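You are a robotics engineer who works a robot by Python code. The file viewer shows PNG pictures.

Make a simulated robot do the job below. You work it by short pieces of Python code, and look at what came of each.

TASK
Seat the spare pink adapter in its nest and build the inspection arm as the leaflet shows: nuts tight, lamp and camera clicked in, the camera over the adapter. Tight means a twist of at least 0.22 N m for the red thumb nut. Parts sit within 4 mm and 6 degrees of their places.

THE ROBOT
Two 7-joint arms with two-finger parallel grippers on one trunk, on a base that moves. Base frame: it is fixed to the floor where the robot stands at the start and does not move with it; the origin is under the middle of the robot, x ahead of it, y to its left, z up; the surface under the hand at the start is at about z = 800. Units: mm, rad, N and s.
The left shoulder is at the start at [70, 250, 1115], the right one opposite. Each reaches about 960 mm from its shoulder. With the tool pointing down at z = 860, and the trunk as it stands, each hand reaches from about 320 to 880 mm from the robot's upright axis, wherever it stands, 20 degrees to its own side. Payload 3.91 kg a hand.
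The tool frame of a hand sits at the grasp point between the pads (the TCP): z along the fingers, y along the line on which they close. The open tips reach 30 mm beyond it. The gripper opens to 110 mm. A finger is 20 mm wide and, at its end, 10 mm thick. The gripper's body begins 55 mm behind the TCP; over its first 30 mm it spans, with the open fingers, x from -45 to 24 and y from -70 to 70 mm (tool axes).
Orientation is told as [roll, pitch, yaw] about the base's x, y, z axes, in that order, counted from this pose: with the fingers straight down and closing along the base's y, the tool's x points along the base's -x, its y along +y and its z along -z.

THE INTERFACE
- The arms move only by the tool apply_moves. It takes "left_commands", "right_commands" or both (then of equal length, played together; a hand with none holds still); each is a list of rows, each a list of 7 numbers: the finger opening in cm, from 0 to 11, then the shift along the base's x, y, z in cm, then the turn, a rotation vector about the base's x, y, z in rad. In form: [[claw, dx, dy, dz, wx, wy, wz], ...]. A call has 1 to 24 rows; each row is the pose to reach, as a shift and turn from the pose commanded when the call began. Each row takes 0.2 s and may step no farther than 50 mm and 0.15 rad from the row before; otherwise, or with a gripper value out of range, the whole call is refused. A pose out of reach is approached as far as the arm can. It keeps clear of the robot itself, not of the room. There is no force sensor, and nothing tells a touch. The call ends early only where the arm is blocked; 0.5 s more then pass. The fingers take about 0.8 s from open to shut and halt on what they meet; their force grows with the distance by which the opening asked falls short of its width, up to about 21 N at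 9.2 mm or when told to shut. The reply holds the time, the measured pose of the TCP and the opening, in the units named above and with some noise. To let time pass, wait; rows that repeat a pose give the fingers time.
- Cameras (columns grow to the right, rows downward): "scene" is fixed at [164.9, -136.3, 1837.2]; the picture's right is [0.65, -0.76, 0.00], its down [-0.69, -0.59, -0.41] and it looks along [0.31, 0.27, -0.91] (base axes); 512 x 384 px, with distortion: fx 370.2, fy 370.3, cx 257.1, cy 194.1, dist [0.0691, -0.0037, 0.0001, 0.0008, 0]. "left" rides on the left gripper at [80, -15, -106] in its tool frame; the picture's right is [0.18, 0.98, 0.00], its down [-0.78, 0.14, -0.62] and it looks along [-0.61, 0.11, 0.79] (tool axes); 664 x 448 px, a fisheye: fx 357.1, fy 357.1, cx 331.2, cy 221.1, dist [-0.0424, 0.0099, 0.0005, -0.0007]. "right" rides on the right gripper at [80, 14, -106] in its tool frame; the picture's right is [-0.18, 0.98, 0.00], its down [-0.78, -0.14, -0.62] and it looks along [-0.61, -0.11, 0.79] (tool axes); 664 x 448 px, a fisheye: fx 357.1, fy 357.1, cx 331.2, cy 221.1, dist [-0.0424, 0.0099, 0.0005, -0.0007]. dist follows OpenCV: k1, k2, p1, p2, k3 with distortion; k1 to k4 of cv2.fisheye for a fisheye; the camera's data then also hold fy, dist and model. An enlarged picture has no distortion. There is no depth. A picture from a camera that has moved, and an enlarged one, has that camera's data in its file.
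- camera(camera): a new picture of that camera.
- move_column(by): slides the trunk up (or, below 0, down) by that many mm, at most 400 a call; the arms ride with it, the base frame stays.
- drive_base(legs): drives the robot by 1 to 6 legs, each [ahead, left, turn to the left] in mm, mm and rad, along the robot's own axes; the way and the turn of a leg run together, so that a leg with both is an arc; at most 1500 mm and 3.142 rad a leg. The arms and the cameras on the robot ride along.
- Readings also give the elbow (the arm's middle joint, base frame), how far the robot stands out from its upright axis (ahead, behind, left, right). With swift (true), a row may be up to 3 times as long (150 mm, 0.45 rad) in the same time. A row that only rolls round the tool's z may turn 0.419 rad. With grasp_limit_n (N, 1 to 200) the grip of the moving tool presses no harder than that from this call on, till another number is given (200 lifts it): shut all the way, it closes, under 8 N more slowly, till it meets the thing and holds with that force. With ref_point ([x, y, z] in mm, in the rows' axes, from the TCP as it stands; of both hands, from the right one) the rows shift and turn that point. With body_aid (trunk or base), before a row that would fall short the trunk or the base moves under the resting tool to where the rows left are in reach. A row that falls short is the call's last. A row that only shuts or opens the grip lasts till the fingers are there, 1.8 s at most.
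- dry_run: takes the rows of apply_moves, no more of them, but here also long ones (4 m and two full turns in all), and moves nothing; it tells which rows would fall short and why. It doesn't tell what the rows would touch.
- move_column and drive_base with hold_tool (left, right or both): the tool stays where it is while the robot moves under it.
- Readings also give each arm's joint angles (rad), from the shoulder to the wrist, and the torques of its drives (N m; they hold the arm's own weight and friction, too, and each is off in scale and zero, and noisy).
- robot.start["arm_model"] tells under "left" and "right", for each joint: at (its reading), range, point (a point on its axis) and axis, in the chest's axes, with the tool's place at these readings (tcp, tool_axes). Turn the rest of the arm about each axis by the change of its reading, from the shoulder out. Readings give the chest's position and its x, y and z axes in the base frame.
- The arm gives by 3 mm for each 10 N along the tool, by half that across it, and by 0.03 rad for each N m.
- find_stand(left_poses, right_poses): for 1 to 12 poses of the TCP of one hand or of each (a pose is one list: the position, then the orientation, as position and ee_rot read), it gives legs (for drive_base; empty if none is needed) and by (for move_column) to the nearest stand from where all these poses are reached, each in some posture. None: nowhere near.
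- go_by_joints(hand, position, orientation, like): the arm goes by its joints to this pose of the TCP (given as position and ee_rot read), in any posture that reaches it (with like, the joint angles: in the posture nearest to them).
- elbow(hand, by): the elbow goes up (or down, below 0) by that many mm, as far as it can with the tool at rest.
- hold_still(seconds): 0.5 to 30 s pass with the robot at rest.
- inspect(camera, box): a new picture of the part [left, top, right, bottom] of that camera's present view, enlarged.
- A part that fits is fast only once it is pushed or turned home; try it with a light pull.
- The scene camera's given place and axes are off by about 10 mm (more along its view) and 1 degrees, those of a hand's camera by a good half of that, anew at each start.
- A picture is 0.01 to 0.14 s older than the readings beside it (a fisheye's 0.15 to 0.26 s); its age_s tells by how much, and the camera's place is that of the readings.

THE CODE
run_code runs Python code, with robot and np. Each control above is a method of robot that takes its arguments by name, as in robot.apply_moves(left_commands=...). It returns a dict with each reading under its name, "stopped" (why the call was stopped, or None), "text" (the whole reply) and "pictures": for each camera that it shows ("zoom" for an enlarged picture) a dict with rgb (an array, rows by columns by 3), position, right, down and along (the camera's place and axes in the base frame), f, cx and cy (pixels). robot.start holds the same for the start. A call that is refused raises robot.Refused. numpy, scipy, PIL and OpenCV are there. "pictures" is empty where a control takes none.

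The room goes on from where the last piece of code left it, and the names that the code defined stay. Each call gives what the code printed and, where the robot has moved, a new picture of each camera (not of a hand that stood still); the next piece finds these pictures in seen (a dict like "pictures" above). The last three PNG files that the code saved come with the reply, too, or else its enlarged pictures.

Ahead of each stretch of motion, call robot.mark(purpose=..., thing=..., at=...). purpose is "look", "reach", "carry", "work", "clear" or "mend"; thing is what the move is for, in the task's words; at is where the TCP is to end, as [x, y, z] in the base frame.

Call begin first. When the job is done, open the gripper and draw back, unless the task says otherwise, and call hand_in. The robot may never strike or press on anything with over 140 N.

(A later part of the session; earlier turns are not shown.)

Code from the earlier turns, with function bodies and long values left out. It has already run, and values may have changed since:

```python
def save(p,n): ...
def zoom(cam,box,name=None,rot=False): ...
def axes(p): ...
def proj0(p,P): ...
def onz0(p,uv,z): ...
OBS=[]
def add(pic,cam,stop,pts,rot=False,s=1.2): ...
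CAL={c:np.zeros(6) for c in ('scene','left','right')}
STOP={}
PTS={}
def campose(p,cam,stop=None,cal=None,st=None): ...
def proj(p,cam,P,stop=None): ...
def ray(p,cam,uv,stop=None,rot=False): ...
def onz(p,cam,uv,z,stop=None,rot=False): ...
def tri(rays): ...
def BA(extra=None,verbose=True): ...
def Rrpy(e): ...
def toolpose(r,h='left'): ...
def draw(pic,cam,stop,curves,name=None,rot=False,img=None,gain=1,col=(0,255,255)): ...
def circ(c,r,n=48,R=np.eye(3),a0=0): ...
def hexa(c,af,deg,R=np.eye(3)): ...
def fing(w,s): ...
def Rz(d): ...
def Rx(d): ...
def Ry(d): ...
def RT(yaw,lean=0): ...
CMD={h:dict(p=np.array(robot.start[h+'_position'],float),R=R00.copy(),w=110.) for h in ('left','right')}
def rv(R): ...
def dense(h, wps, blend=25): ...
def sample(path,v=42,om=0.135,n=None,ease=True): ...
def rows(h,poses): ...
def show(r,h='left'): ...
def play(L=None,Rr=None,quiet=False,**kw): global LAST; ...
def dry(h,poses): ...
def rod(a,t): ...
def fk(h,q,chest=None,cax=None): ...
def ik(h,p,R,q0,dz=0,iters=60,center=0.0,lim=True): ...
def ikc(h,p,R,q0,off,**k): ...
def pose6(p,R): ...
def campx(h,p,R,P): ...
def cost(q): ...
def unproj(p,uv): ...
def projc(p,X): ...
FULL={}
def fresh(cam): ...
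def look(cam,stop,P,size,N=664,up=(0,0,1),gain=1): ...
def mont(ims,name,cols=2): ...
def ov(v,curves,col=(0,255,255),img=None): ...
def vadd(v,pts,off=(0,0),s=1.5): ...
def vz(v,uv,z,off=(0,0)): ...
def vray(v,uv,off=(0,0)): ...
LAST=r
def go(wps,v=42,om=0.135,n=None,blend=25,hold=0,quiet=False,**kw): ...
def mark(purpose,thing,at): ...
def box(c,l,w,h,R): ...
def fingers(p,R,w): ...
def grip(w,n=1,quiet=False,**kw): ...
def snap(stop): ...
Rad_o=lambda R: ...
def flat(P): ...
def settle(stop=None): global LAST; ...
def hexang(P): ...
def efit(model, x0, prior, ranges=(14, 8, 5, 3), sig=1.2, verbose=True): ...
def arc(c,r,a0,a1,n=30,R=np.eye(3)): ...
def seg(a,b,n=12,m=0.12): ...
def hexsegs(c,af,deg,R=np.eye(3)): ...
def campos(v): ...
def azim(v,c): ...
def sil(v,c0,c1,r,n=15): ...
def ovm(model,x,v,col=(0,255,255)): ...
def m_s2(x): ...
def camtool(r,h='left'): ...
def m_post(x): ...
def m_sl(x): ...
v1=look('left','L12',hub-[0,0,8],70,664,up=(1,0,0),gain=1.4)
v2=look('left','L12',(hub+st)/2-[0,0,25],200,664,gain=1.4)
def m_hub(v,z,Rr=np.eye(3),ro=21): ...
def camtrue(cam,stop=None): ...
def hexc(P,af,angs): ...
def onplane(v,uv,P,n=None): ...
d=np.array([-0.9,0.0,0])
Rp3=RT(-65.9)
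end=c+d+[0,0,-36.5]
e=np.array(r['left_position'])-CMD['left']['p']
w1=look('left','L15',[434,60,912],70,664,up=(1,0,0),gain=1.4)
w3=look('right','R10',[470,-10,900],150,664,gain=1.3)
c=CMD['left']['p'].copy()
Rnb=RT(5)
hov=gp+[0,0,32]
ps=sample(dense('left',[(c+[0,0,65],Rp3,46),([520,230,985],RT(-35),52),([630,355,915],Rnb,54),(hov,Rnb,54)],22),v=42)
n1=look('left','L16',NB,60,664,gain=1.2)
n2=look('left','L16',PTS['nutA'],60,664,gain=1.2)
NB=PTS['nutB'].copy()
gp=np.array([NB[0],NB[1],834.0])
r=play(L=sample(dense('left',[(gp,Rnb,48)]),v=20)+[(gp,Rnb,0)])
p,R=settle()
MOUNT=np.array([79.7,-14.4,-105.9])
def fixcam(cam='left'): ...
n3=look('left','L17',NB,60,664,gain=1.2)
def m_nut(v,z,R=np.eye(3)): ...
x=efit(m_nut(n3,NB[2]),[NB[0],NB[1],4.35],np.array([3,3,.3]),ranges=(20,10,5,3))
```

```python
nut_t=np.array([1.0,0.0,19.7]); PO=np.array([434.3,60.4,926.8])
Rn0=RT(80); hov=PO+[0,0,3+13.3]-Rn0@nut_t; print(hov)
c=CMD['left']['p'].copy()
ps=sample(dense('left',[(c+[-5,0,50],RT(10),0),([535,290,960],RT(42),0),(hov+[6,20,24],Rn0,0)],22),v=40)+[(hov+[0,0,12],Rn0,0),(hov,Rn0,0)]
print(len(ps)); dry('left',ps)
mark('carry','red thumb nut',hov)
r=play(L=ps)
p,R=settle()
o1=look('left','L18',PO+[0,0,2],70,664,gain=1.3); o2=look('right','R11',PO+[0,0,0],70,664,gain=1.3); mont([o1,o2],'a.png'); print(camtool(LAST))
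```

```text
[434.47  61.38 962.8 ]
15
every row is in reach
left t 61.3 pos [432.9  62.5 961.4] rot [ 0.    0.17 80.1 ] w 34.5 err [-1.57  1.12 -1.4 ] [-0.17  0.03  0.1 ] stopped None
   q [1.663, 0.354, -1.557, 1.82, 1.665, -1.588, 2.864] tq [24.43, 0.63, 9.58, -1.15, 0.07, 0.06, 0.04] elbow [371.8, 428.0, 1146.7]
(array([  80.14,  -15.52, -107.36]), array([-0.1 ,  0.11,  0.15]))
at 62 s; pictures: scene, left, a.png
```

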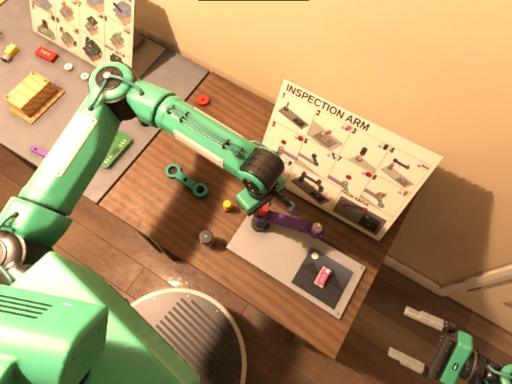

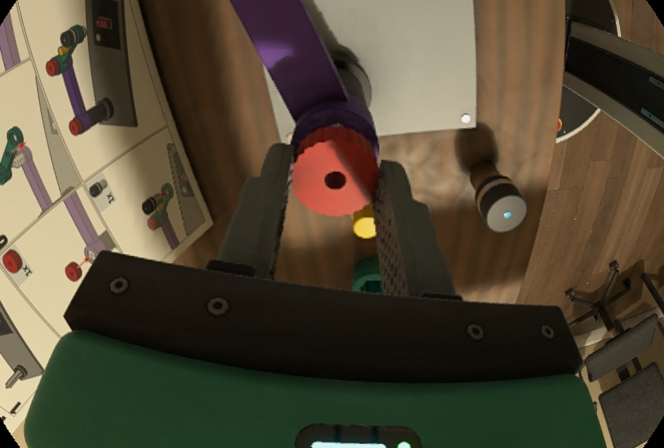

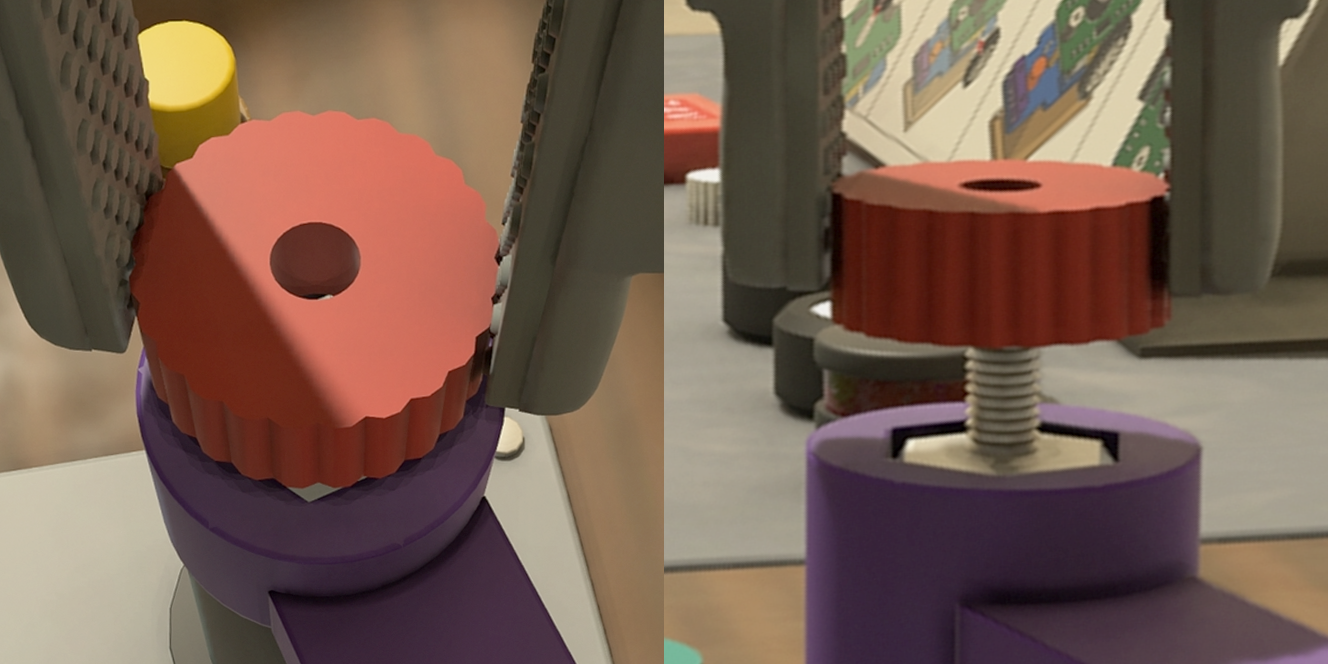

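```python
def rimfit(v,c0,r,segs,ranges=(14,8,4,3),pr=.3):
    def m(x):
        c=np.array([x[0],x[1],c0[2]]); a=azim(v,c); return [(v,arc(c,x[2],a+s0,a+s1,max(8,int((s1-s0)/3)))) for s0,s1 in segs]
    x=efit(m,[c0[0],c0[1],r],np.array([3,3,pr]),ranges=ranges); return x,ovm(m,x,v)
zh=onplane(o2,[(1003.5-664,446)],PO)[0]; zn=onplane(o2,[(1001.3-664,184.5)],PO)[0]; print(zh,zn)
zH=914.7; zN=zH+zn[2]-zh[2]
xn=vz(o1,[(315,261)],zN)[0]
xh,im=rimfit(o1,np.array([xn[0],xn[1],zH]),20.7,[(-85,70)],pr=.05); save(im,'a.png')
print('nut',xn,'hub',xh, 'hex corner',hexc(vz(o1,[(310,501)],zH),24.3,[-96]))
```

```text
[435.14  60.33 914.48] [434.91  60.35 942.48]
fit [433.09  60.79  20.99] med 0.27 n 51 / 51
nut [432.7   60.65 942.7 ] hub [433.09  60.79  20.99] hex corner [[433.12  60.97 914.7 ]]
at 62 s; pictures: a.png
```

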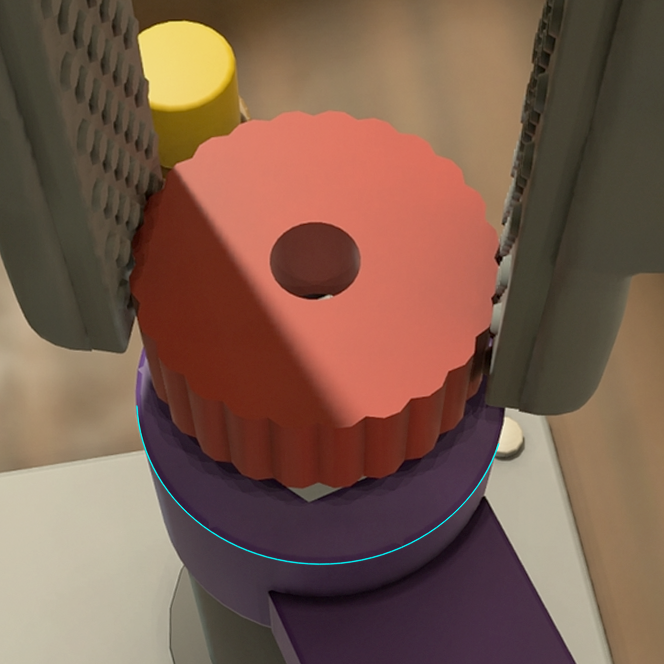

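```python
c=CMD['left']['p'].copy()+[0.2,0.1,0]
mark('work','red thumb nut',c+[0,0,-6])
r=play(L=[(c+[0,0,-2],Rn0,0),(c+[0,0,-4],Rn0,0),(c+[0,0,-6],Rn0,0)])
p,R=settle()
def side(P,size=70,name='a.png',stop='Rx'):
    v=look('right',stop,P,size,664,gain=1.3); 
    if name: save(v,name)
    return v
o2=side(PO)
```

```text
left t 62.8 pos [434.1  62.5 956.3] rot [ 0.11  0.06 79.98] w 34.5 err [-0.57  1.02 -0.5 ] [-0.04  0.12 -0.02] stopped None
   q [1.656, 0.353, -1.562, 1.819, 1.658, -1.585, 2.862] tq [24.0, 0.37, 9.55, -0.79, -0.08, 0.28, 0.09] elbow [370.2, 429.4, 1142.3]
at 63 s; pictures: scene, left, a.png
```

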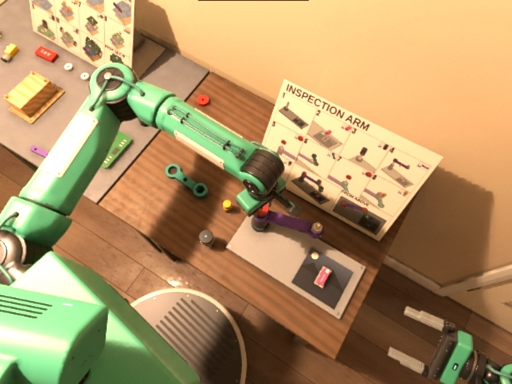

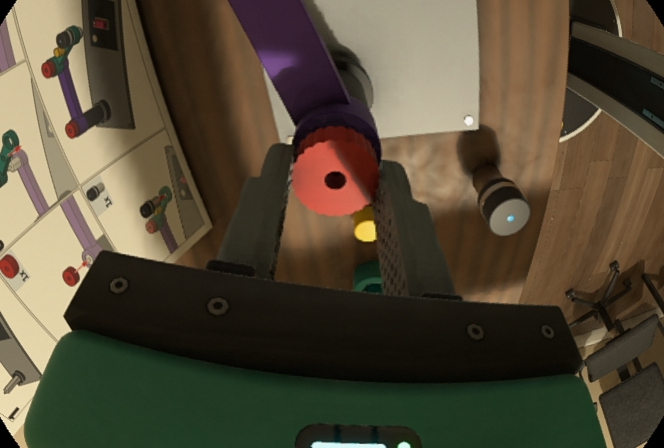

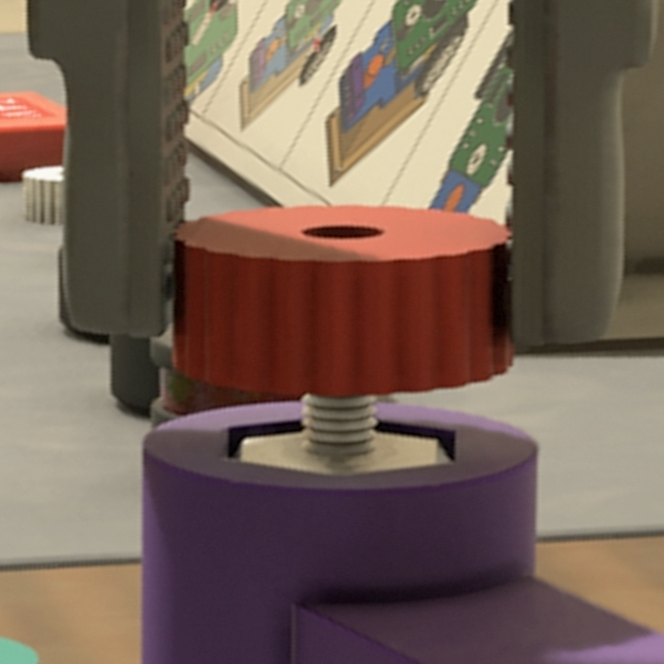

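```python
AX=(CMD['left']['p']+Rn0@np.array([1.0,0,0]))[:2]; YAW=80.
def turn(y1,z1,step=22.,ex=1.0,z0=None,w=0,quiet=False):
    global YAW
    n=int(np.ceil(abs(y1-YAW)/step)); z0=CMD['left']['p'][2] if z0 is None else z0; ps=[]
    for t in np.linspace(0,1,n+1)[1:]:
        Rq=RT(YAW+(y1-YAW)*t); ps.append((np.r_[AX,z0+(z1-z0)*t]-Rq[:,0]*ex,Rq,w))
    r=play(L=ps,quiet=quiet); YAW=y1; return r
z=CMD['left']['p'][2]
try:
    r=turn(-25,z-2.5,z0=z-1.8)
except robot.Refused as e:
    print('refused',e)
p,R=settle(); o2=side(PO)
```

```text
left t 64.7 pos [435.6  58.9 953.7] rot [  0.11   0.29 -24.98] w 34.5 err [ 0.19 -1.18 -0.6 ] [0.22 0.21 0.02] stopped None
   q [1.63, 0.346, -1.534, 1.81, 1.637, -1.614, 1.03] tq [24.46, 0.11, 9.44, -1.36, -0.01, -0.17, 0.13] elbow [373.5, 425.2, 1129.2]
at 65 s; pictures: scene, left, a.png
```

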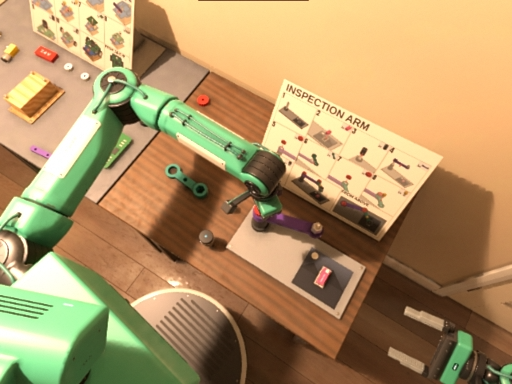

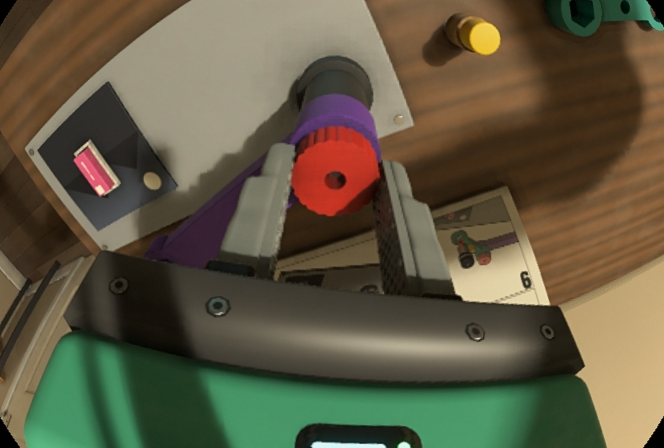

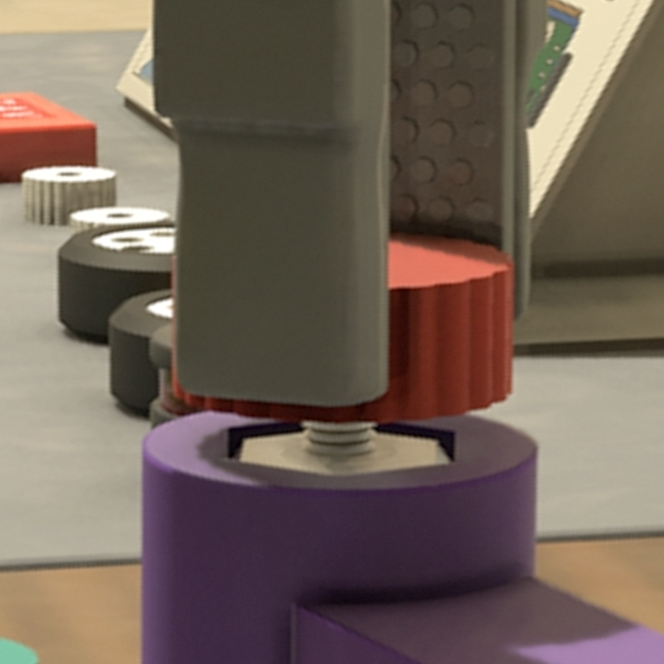

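```python
c=CMD['left']['p'].copy(); Rq=CMD['left']['R']
r=play(L=[(c+[0,0,-2],Rq,0),(c+[0,0,-4],Rq,0)])
p,R=settle(); o2=side(PO)
```

```text
left t 65.7 pos [434.9  61.  952.3] rot [  0.06   0.06 -24.69] w 34.5 err [-0.51  0.92  2.  ] [0.08 0.03 0.31] stopped None
   q [1.627, 0.346, -1.534, 1.81, 1.634, -1.613, 1.033] tq [21.26, -0.5, 6.96, -1.28, -0.1, 0.08, 0.12] elbow [373.1, 428.0, 1126.0]
at 66 s; pictures: scene, a.png
```

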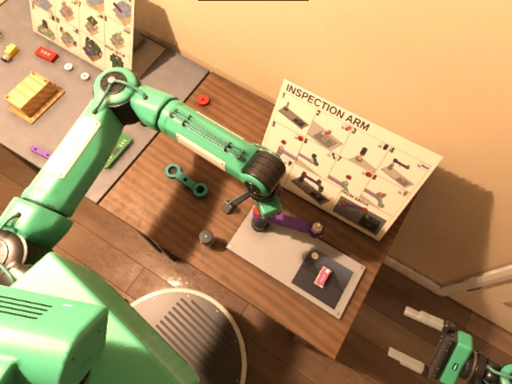

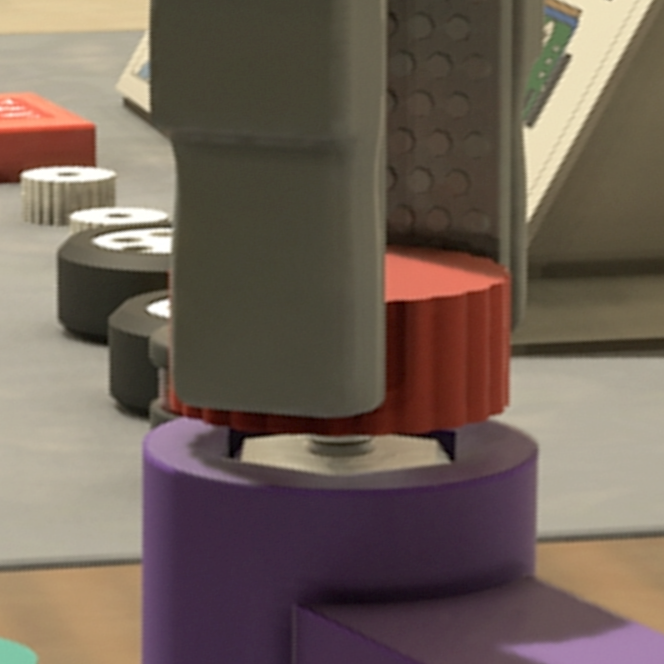

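```python
z=CMD['left']['p'][2]
r=turn(-245,z-0.4,z0=z+0.5)
p,R=settle(); o2=side(PO)
```

```text
left t 68.7 pos [433.1  63.2 952. ] rot [ -0.11  -0.34 114.99] w 34.5 err [-0.98  1.79  2.1 ] [ 0.36  0.04 -0.01] stopped None
   q [1.587, 0.347, -1.496, 1.819, 1.604, -1.651, -2.805] tq [23.59, 0.6, 8.31, -2.09, -1.04, 0.72, 0.02] elbow [373.6, 429.7, 1115.3]
at 69 s; pictures: scene, left, a.png
```

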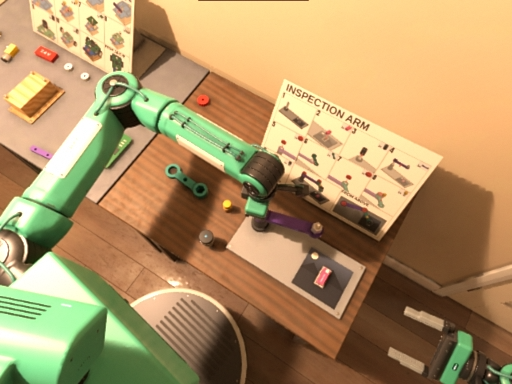

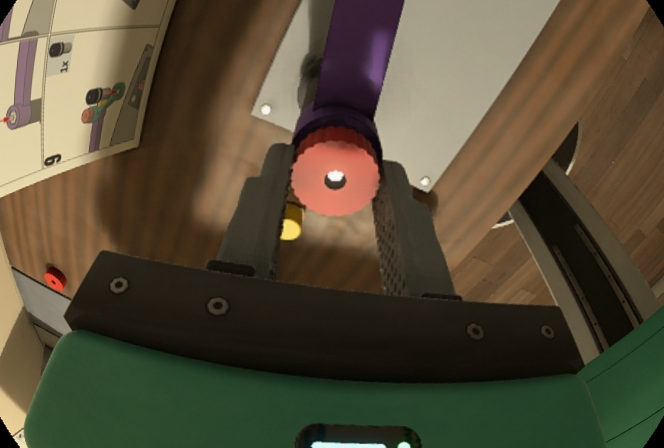

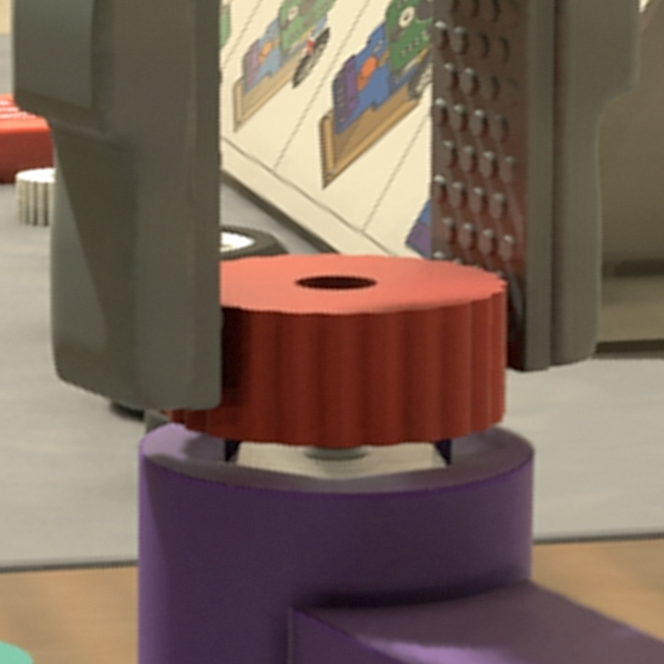

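```python
def lateral(r,t0=(0.07,0.05)):
    q=r['left_joint angles']; p,R,pts,axs=fk('left',q,r['chest position'],r['chest axes']); tip=p+R[:,2]*25
    J=np.array([np.cross(axs[i],tip-pts[i])[:2] for i in (4,5)])/1000
    return np.linalg.solve(J,np.array(r['left_joint torques'][4:6])-t0)   # force the hand exerts, N
print('side force',lateral(LAST))
def gap(P=None,name='a.png'):
    return side(PO if P is None else P,70,name)
AX=AX+[-0.5,0.7]
zc=951.6
c=CMD['left']
mark('work','red thumb nut',np.r_[AX,zc])
def stroke(z0,z1,y0=80,y1=-245,wopen=47):
    c=CMD['left']
    play(L=[(np.r_[c['p'][:2],z0],c['R'],wopen)],quiet=True)
    r=turn(y0,z0,step=23.9,ex=0,w=wopen,quiet=True)
    r=grip(0); print('  side',lateral(r))
    r=turn(y1,z1,step=23.9,ex=0,z0=z0-0.3); print('  side',lateral(r))
    return r
r=stroke(zc,zc-1.5)
p,R=settle(); o2=side(PO)
```

```text
side force [ 5.46 -1.66]
left t 73.8 pos [433.4  62.1 951.8] rot [ 0.23 -0.06 80.1 ] w 35.0 err [-0.6  0.9  0.2] [0.1  0.22 0.1 ] stopped None
   q [1.662, 0.351, -1.581, 1.819, 1.658, -1.571, 2.864] tq [25.21, 0.92, 9.67, -1.68, -0.38, 0.33, 0.05] elbow [371.7, 426.6, 1141.8]
  side [ 2.22 -1.08]
left t 77.0 pos [433.2  61.1 951.8] rot [  0.29  -0.23 114.82] w 35.0 err [-0.8 -0.1  1.7] [ 0.09  0.36 -0.18] stopped None
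   q [1.581, 0.347, -1.487, 1.819, 1.602, -1.653, -2.806] tq [25.41, 0.81, 9.91, -1.96, -0.89, 0.38, -0.01] elbow [373.4, 427.4, 1114.0]
  side [ 4.61 -1.09]
at 78 s; pictures: scene, a.png
```

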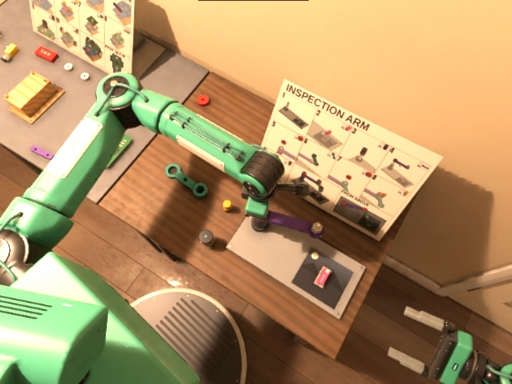

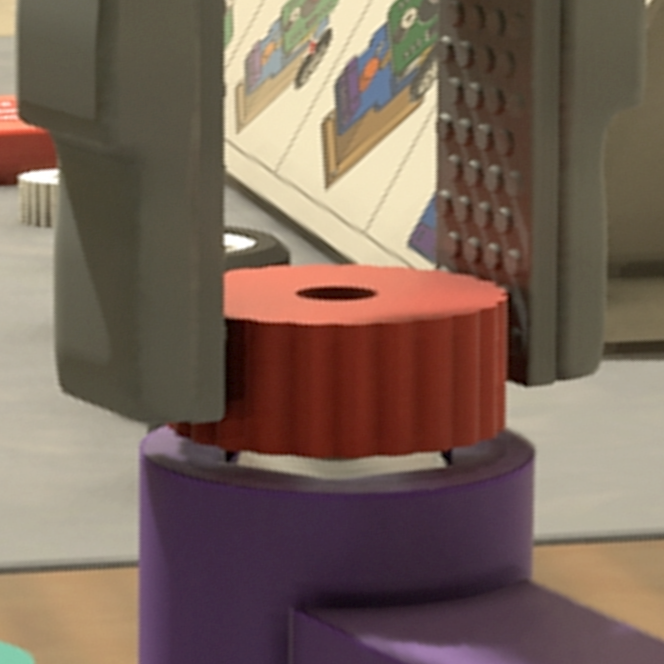

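```python
AX=AX+[-0.5,0.15]
r=stroke(950.6,949.2)
p,R=settle(); o2=side(PO+[0,0,-8],50)
```

```text
left t 82.0 pos [434.5  61.8 950.3] rot [ 0.23  0.11 80.21] w 35.2 err [ 1.    0.45 -0.3 ] [-0.07  0.25  0.21] stopped None
   q [1.651, 0.351, -1.569, 1.819, 1.655, -1.58, 2.864] tq [24.05, -0.26, 9.68, -1.42, -0.1, 0.1, 0.02] elbow [367.9, 428.4, 1136.3]
  side [ 0.81 -0.15]
left t 85.3 pos [432.9  61.9 949.6] rot [  0.06  -0.17 114.82] w 35.0 err [-0.6   0.55  0.4 ] [ 0.13  0.12 -0.18] stopped None
   q [1.576, 0.347, -1.491, 1.819, 1.595, -1.651, -2.808] tq [23.98, 1.16, 8.37, -1.6, -0.57, -0.35, 0.07] elbow [375.0, 426.7, 1112.5]
  side [2.79 2.15]
at 86 s; pictures: scene, a.png
```

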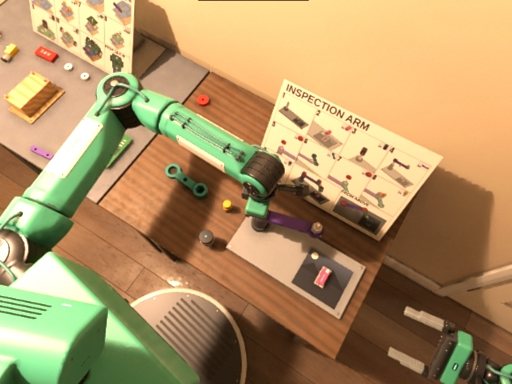

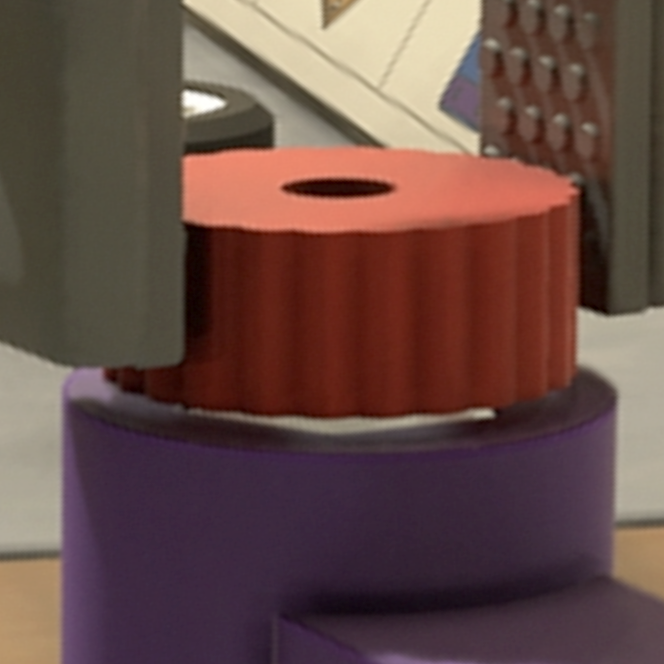

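```python
r=stroke(949.5,948.2)
p,R=settle(); o2=side(PO+[0,0,-8],50)
```

```text
left t 90.5 pos [433.   59.8 949.5] rot [-0.06  0.11 80.1 ] w 34.1 err [-0.5  -1.55  0.  ] [-0.12 -0.04  0.1 ] stopped None
   q [1.651, 0.354, -1.578, 1.826, 1.644, -1.567, 2.869] tq [24.47, 1.31, 9.06, -0.56, 0.13, -0.39, 0.1] elbow [369.9, 429.3, 1141.5]
  side [-0.48  2.01]
left t 93.8 pos [432.5  62.6 948.2] rot [  0.    -0.34 115.16] w 34.3 err [-1.    1.25  0.  ] [0.31 0.15 0.16] stopped None
   q [1.576, 0.347, -1.501, 1.82, 1.592, -1.641, -2.801] tq [25.26, 0.46, 10.01, -0.77, -0.08, 0.13, 0.04] elbow [371.8, 428.6, 1113.2]
  side [ 0.73 -0.3 ]
at 94 s; pictures: scene, a.png
```

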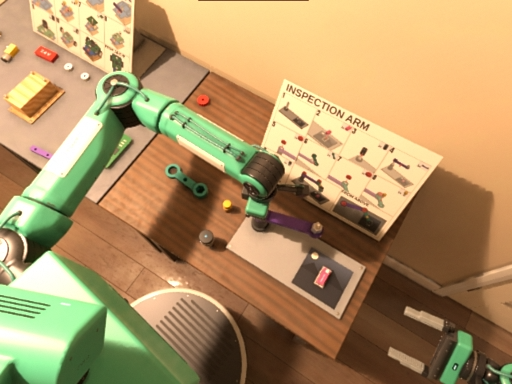

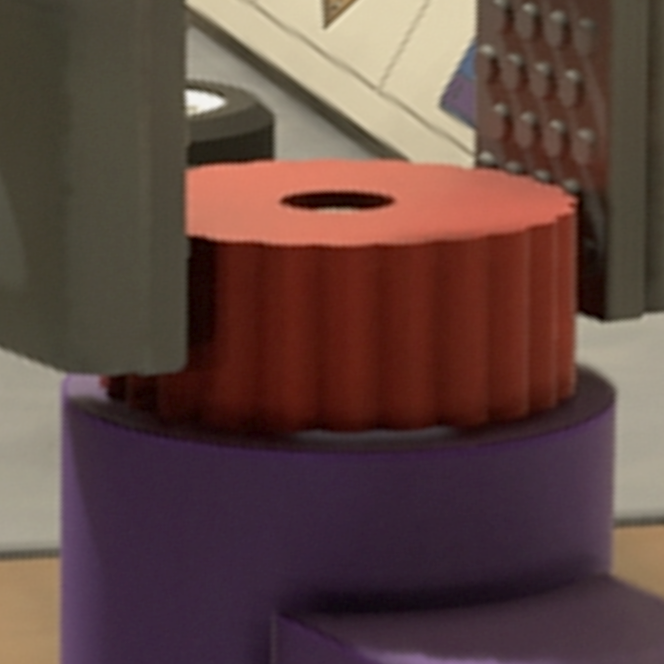

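```python
r=stroke(948.8,948.2,y1=-63)
def tq7(r): return r['left_joint torques'][6]-0.06
def tighten(zs=0.0035,step=16,goal=0.33,ymin=-248):
    r=LAST
    while YAW-step>=ymin:
        t=-tq7(r)
        if t>=goal: break
        s=step if t<0.13 else 6
        r=turn(YAW-s,CMD['left']['p'][2]-zs*s,ex=0,quiet=True)
        p,R=toolpose(r)
        print(round(YAW),'tq',round(tq7(r),2),'yaw err',np.degrees(rv(R@CMD['left']['R'].T))[2].round(2),'z',p[2],'w',r['left_width'],r['stopped'])
        if r['stopped']: break
    return r
r=tighten()
p,R=settle(); print(tq7(LAST)); o2=side(PO+[0,0,-8],50)
```

```text
left t 98.6 pos [434.7  61.2 948.3] rot [ 0.06  0.11 79.93] w 34.2 err [ 1.2  -0.15 -0.5 ] [-0.1   0.08 -0.07] stopped None
   q [1.651, 0.351, -1.573, 1.82, 1.649, -1.574, 2.866] tq [24.39, -0.1, 9.71, -1.51, -0.02, -0.02, -0.01] elbow [371.5, 431.6, 1136.4]
  side [0.38 0.37]
left t 100.3 pos [434.7  60.7 947.8] rot [  0.11   0.   -63.25] w 34.1 err [ 1.2  -0.65 -0.4 ] [ 0.05 -0.1  -0.25] stopped None
   q [1.614, 0.351, -1.534, 1.822, 1.62, -1.609, 0.368] tq [25.64, 2.46, 10.09, -1.46, -0.43, -0.88, -0.04] elbow [372.5, 429.4, 1123.6]
  side [1.89 4.53]
-79 tq -0.03 yaw err -0.13 z 947.9 w 34.1 None
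-95 tq 0.0 yaw err -0.11 z 947.8 w 34.1 None
-111 tq -0.1 yaw err -0.44 z 947.8 w 34.1 None
-127 tq -0.07 yaw err -0.14 z 947.7 w 34.1 None
-143 tq -0.04 yaw err -0.47 z 947.7 w 34.1 None
-159 tq -0.08 yaw err 0.0 z 947.6 w 34.1 None
-175 tq -0.28 yaw err -0.04 z 947.6 w 34.1 None
-181 tq -0.28 yaw err 0.74 z 947.5 w 34.1 None
-187 tq -0.5 yaw err 0.89 z 947.5 w 34.1 None
-0.42
at 106 s; pictures: scene, left, a.png
```

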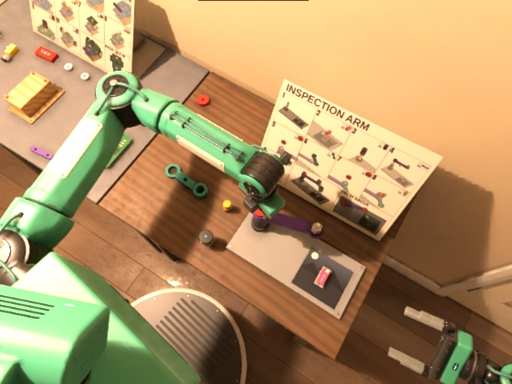

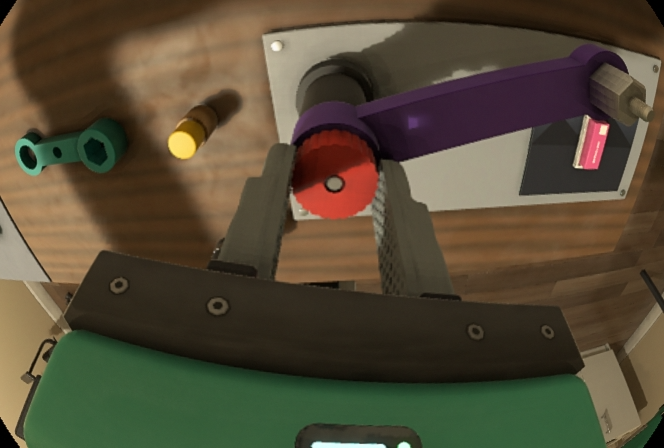

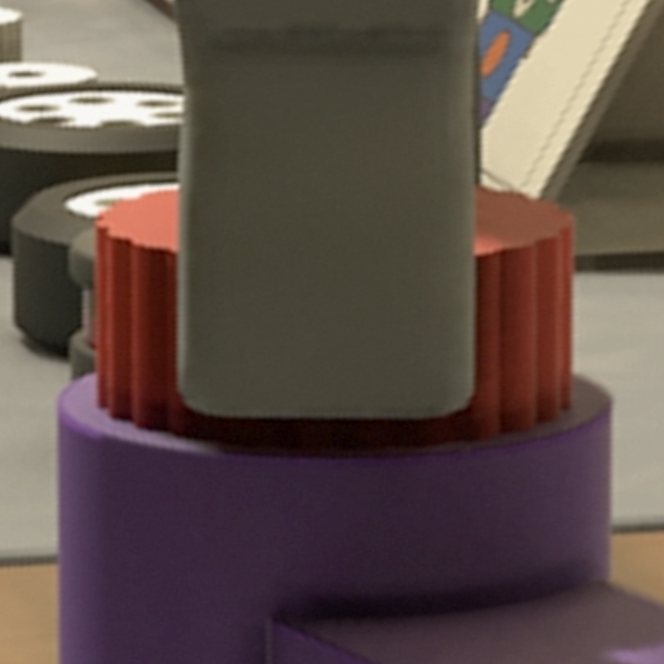

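```python
q1=look('left','L19',[495,-76,920],70,664,gain=1.3); q2=look('right','R12',[495,-76,915],70,664,gain=1.3); mont([q1,q2],'b.png')
def sample_yaw(wps,y0,y1,v=42,om=23.0,blend=22,t0=0.1,t1=0.92):
    ps=sample(dense('left',[(q,CMD['left']['R'],w) for q,w in wps],blend),v=v); n=len(ps)
    while True:
        t=np.clip((np.arange(n+1)/n-t0)/(t1-t0),0,1); s=0.35*(3*t*t-2*t**3)+0.65*t; ys=y0+(y1-y0)*s
        if np.abs(np.diff(ys)).max()<=om: break
        n+=1
    ps=sample(dense('left',[(q,CMD['left']['R'],w) for q,w in wps],blend),n=n)
    return [(q,RT(y),w) for (q,_,w),y in zip(ps,ys[1:])]
GH=np.mean([PTS['gh%d'%i] for i in range(6)],0); GR=PTS['gring']; dirg=np.degrees(np.arctan2(*(GR-GH)[1::-1])); print(GH,GR,dirg,hexang([PTS['gh%d'%i] for i in range(6)]),PTS['ghole'])
gp=np.r_[GH[:2]+35*np.array([np.cos(np.radians(dirg)),np.sin(np.radians(dirg))]),833.0]; hov=gp+[0,0,32]
c=CMD['left']['p'].copy()
mark('clear','red thumb nut',c+[0,0,30])
r=play(L=[(c,CMD['left']['R'],48)],quiet=True)
ps=sample_yaw([(c+[0,0,35],48),([410,200,965],48),(hov+[0,-8,30],48),(hov,48)],YAW,dirg,t0=0.03,t1=0.97); print(len(ps),np.array([q[0] for q in ps]))
mark('reach','green link',gp)
r=play(L=ps); YAW=dirg
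p,R=settle()
v1=look('left','L20',GH,64,664,up=(1,0,0),gain=1.3); v2=look('left','L20',(GH+GR)/2,150,664,gain=1.3); mont([v1,v2],'a.png'); print(camtool(LAST))
```

```text
[394.44 258.84 823.43] [387.23 368.81 813.12] 93.74778183295612 (np.float64(4.975947802176622), np.float64(24.060484625482896)) [390.61 318.86 813.59]
16 [[433.5   61.35 958.02]
 [432.5   67.27 976.77]
 [429.2   86.72 979.52]
 [425.8  106.78 976.94]
 [422.4  126.85 974.37]
 [419.   146.91 971.8 ]
 [415.6  166.97 969.23]
 [412.18 186.95 966.15]
 [408.72 205.71 958.78]
 [405.4  222.1  946.96]
 [402.13 237.79 934.15]
 [398.87 253.48 921.35]
 [395.6  269.17 908.54]
 [393.08 282.68 893.42]
 [392.15 291.12 874.91]
 [392.15 293.76 865.  ]]
Traceback (most recent call last):
  File "code61", line 18, in <module>
    r=play(L=ps); YAW=dirg
  File "code13", line 49, in play
    r=robot.apply_moves(**a,**kw); LAST=r
Refused: row 2 steps farther than a row can; nothing moved
at 107 s; pictures: scene, left, b.png
```

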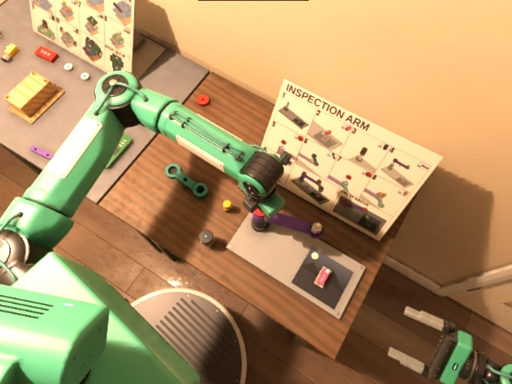

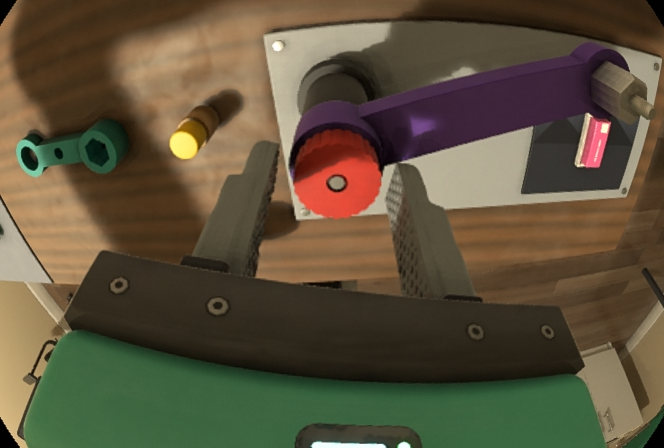

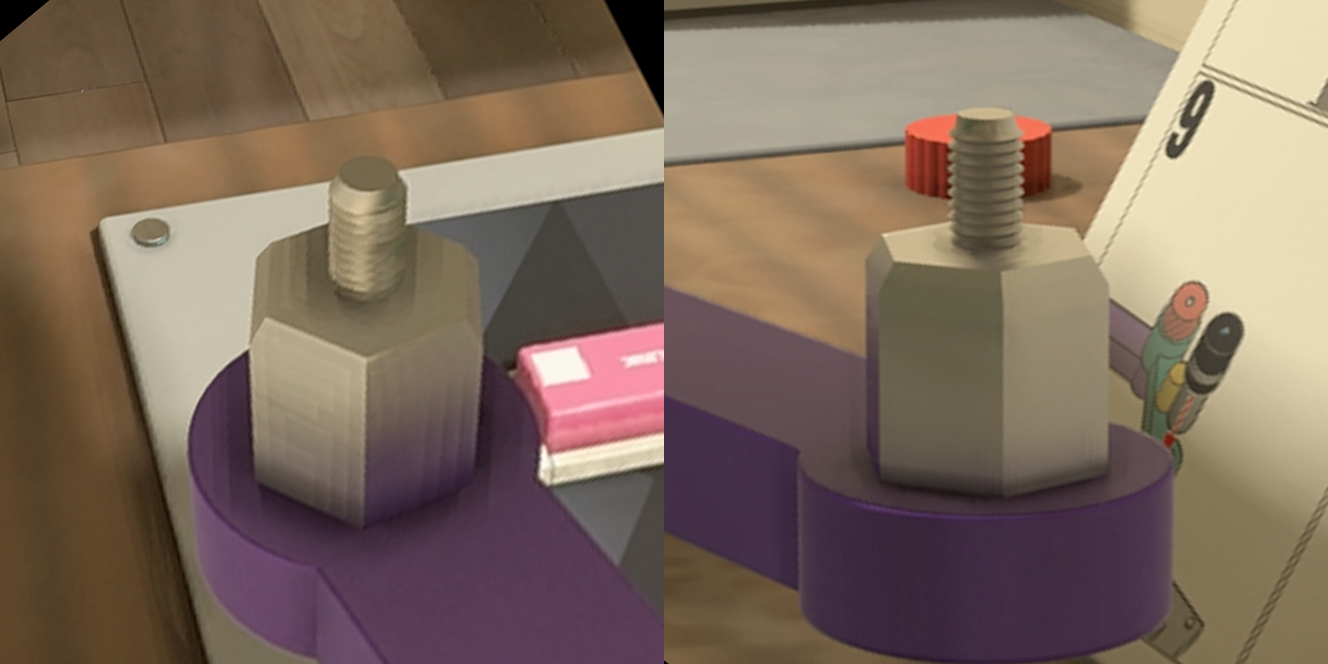

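```python
vadd(q1,dict(estud=(368,173),sFR=(151,231),m2=(558,198),yFL=(546,385),yFR=(531,353),yNR=(578,347),yNL=(592,379)),s=2.5); vadd(q2,dict(estud=(986,114)),(664,0),2)
q3=look('left','L21',PTS['sFL'],24,332); 
fresh('left');fresh('right')
sol=BA(flat,False); ES=PTS['estud'].copy(); print(ES,sol.cost,STOP['L19'],STOP['R12'])
yg=dirg-180; Rg=RT(yg)
gp=np.r_[GH[:2]+33*np.array([np.cos(np.radians(dirg)),np.sin(np.radians(dirg))]),833.0]; hov=gp+[0,0,32]
c=CMD['left']['p'].copy()
ps=sample(dense('left',[(c+[0,0,35],RT(-178),48),([410,200,965],RT(-130),48),(hov+[0,-8,30],RT(-94),48),(hov,Rg,48)],20),v=42,om=0.145); print(len(ps),np.array([q[0] for q in ps]))
mark('reach','green link',gp)
r=play(L=ps); YAW=yg
p,R=settle()
v1=look('left','L20',GH,64,664,gain=1.3); v2=look('left','L20',(GH+GR)/2,150,664,gain=1.3); mont([v1,v2],'a.png'); print(camtool(LAST))
```

```text
[492.88 -76.96 938.72] 719.7582093188721 [-0.04 -0.7  -0.16  0.    0.   -0.  ] [ 0.01  0.01 -0.   -0.    0.    0.  ]
14 [[433.5   61.35 962.84]
 [432.19  69.1  981.55]
 [428.42  91.32 978.93]
 [424.63 113.7  976.06]
 [420.83 136.09 973.19]
 [417.04 158.47 970.32]
 [413.24 180.86 967.45]
 [409.45 202.39 962.17]
 [405.63 220.65 947.75]
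 [401.82 238.68 932.68]
 [398.   256.71 917.61]
 [394.19 274.74 902.54]
 [392.28 287.76 880.  ]
 [392.28 291.77 865.  ]]
left t 110.0 pos [392.1 292.7 865.8] rot [ -0.17  -0.11 -86.4 ] w 48.4 err [-0.18  0.93  0.8 ] [-0.13  0.16 -0.15] stopped None
   q [1.487, 0.969, -1.606, 2.152, 1.475, -1.508, -0.321] tq [18.43, 0.41, 8.18, 0.48, 0.07, -0.13, 0.0] elbow [235.8, 629.9, 1081.9]
(array([  79.68,  -13.63, -105.82]), array([0.  , 0.2 , 0.14]))
at 110 s; pictures: scene, left, a.png
```

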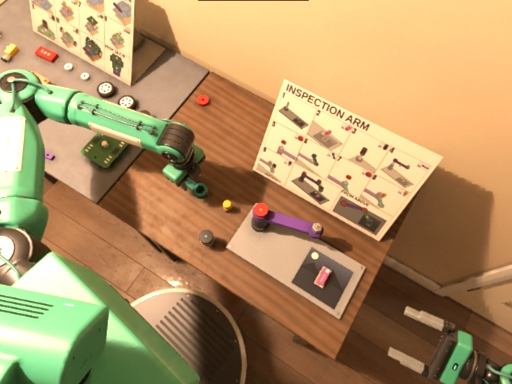

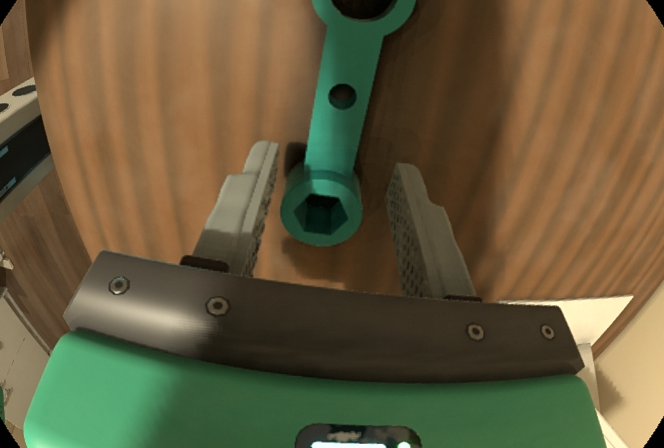

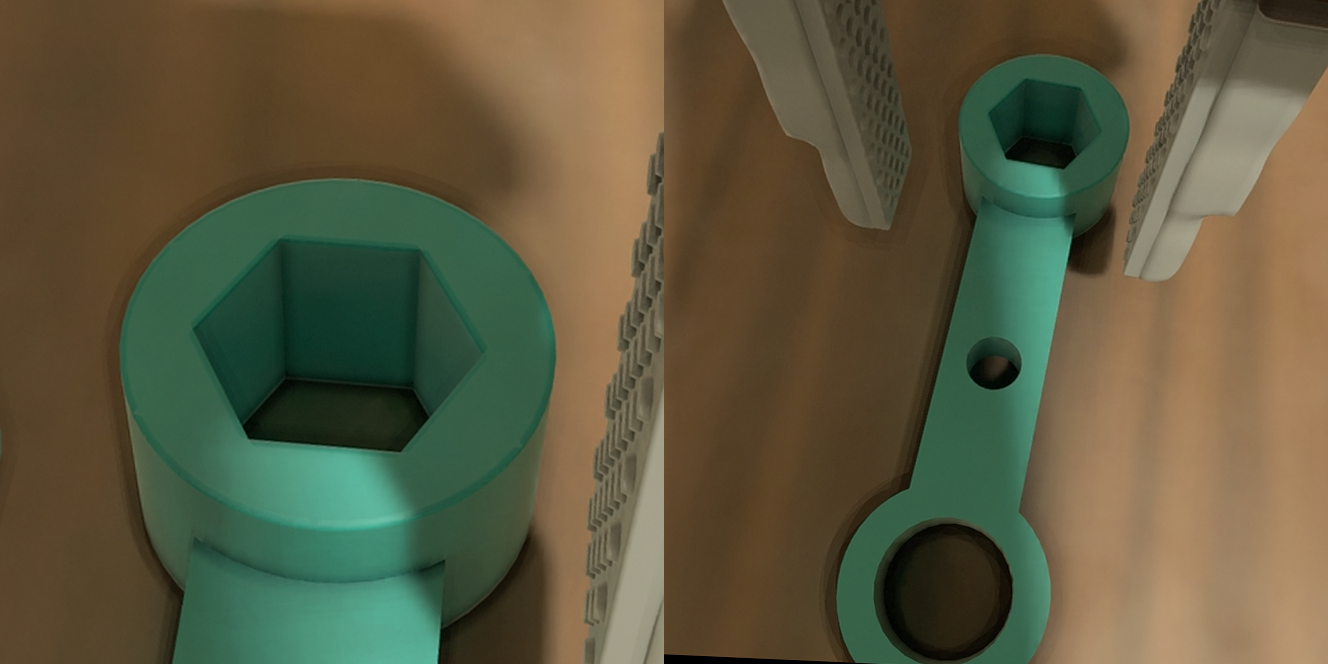

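```python
OBS[:]=[o for o in OBS if not(o[0]=='m2' and o[2]=='L19')]
vadd(v1,dict(gh0=(193,329),gh1=(280,237),gh2=(423,247),gh3=(487,351),gh4=(402,451),gh5=(249,438)),s=2)
vadd(v2,dict(ghole=(994,363),gring=(943,593)),(664,0))
q4=look('right','R13',[493,-77,915],70,664,gain=1.3); q5=look('right','R13',[434,60,915],70,664,gain=1.3)
u3=look('right','R13',PTS['sNL'],40,332); u4=look('right','R13',PTS['moon'],40,332);u5=look('right','R13',PTS['sNR'],40,332);u6=look('right','R13',PTS['sFR'],40,332)
mont([q4,q5],'a.png'); mont([u3,u4,u5,u6],'b.png',4)
fresh('scene'); q6=look('scene','S',[464,-8,925],200,664,up=(1,0,0)); save(q6,'c.png')
sol=BA(flat,True); print(PTS['estud'])
```

```text
cost 505.2071194453031 653
scene [ 8.95  1.62 15.81] [-1.67  0.31 -0.6 ]
left [1.39 1.3  5.89] [-0.03 -0.87 -0.11]
right [-0.61 -4.13 -3.49] [ 0.26  0.35 -0.19]
  bad pFL L0 [-3.16 -0.11]
  bad nNL R0 [-3.62  1.12]
  bad sh0 L1 [2.03 3.16]
  bad sh5 S [-4.97  1.14]
  bad sh1 S [ 2.02 -3.43]
  bad sh4 S [-1.51  3.38]
  bad sh5 L0 [0.26 4.  ]
  bad gh3 L2 [-3.38 -0.78]
  bad gh4 L2 [-2.53 -3.12]
  bad gh0 L2 [4.48 0.9 ]
  bad gh1 L2 [1.8  2.83]
  bad nNR R2 [ 1.68 -2.67]
  bad nFL L7 [1.2 2.8]
  bad pFL L7 [-1.38 -3.32]
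  bad nNL R6 [-4.2  -0.21]
  bad gh2 L12 [ 42.15 -17.73]
  bad gh3 L12 [49.43  7.23]
  bad gh4 L12 [ 8.09 27.07]
  bad gh5 L12 [-46.44  18.48]
  bad gh0 L12 [-54.25  -7.17]
  bad gh1 L12 [ -6.86 -27.92]
  bad gh2 L20 [-3.02  0.78]
[492.83 -77.22 938.81]
at 110 s; pictures: a.png, b.png, c.png
```

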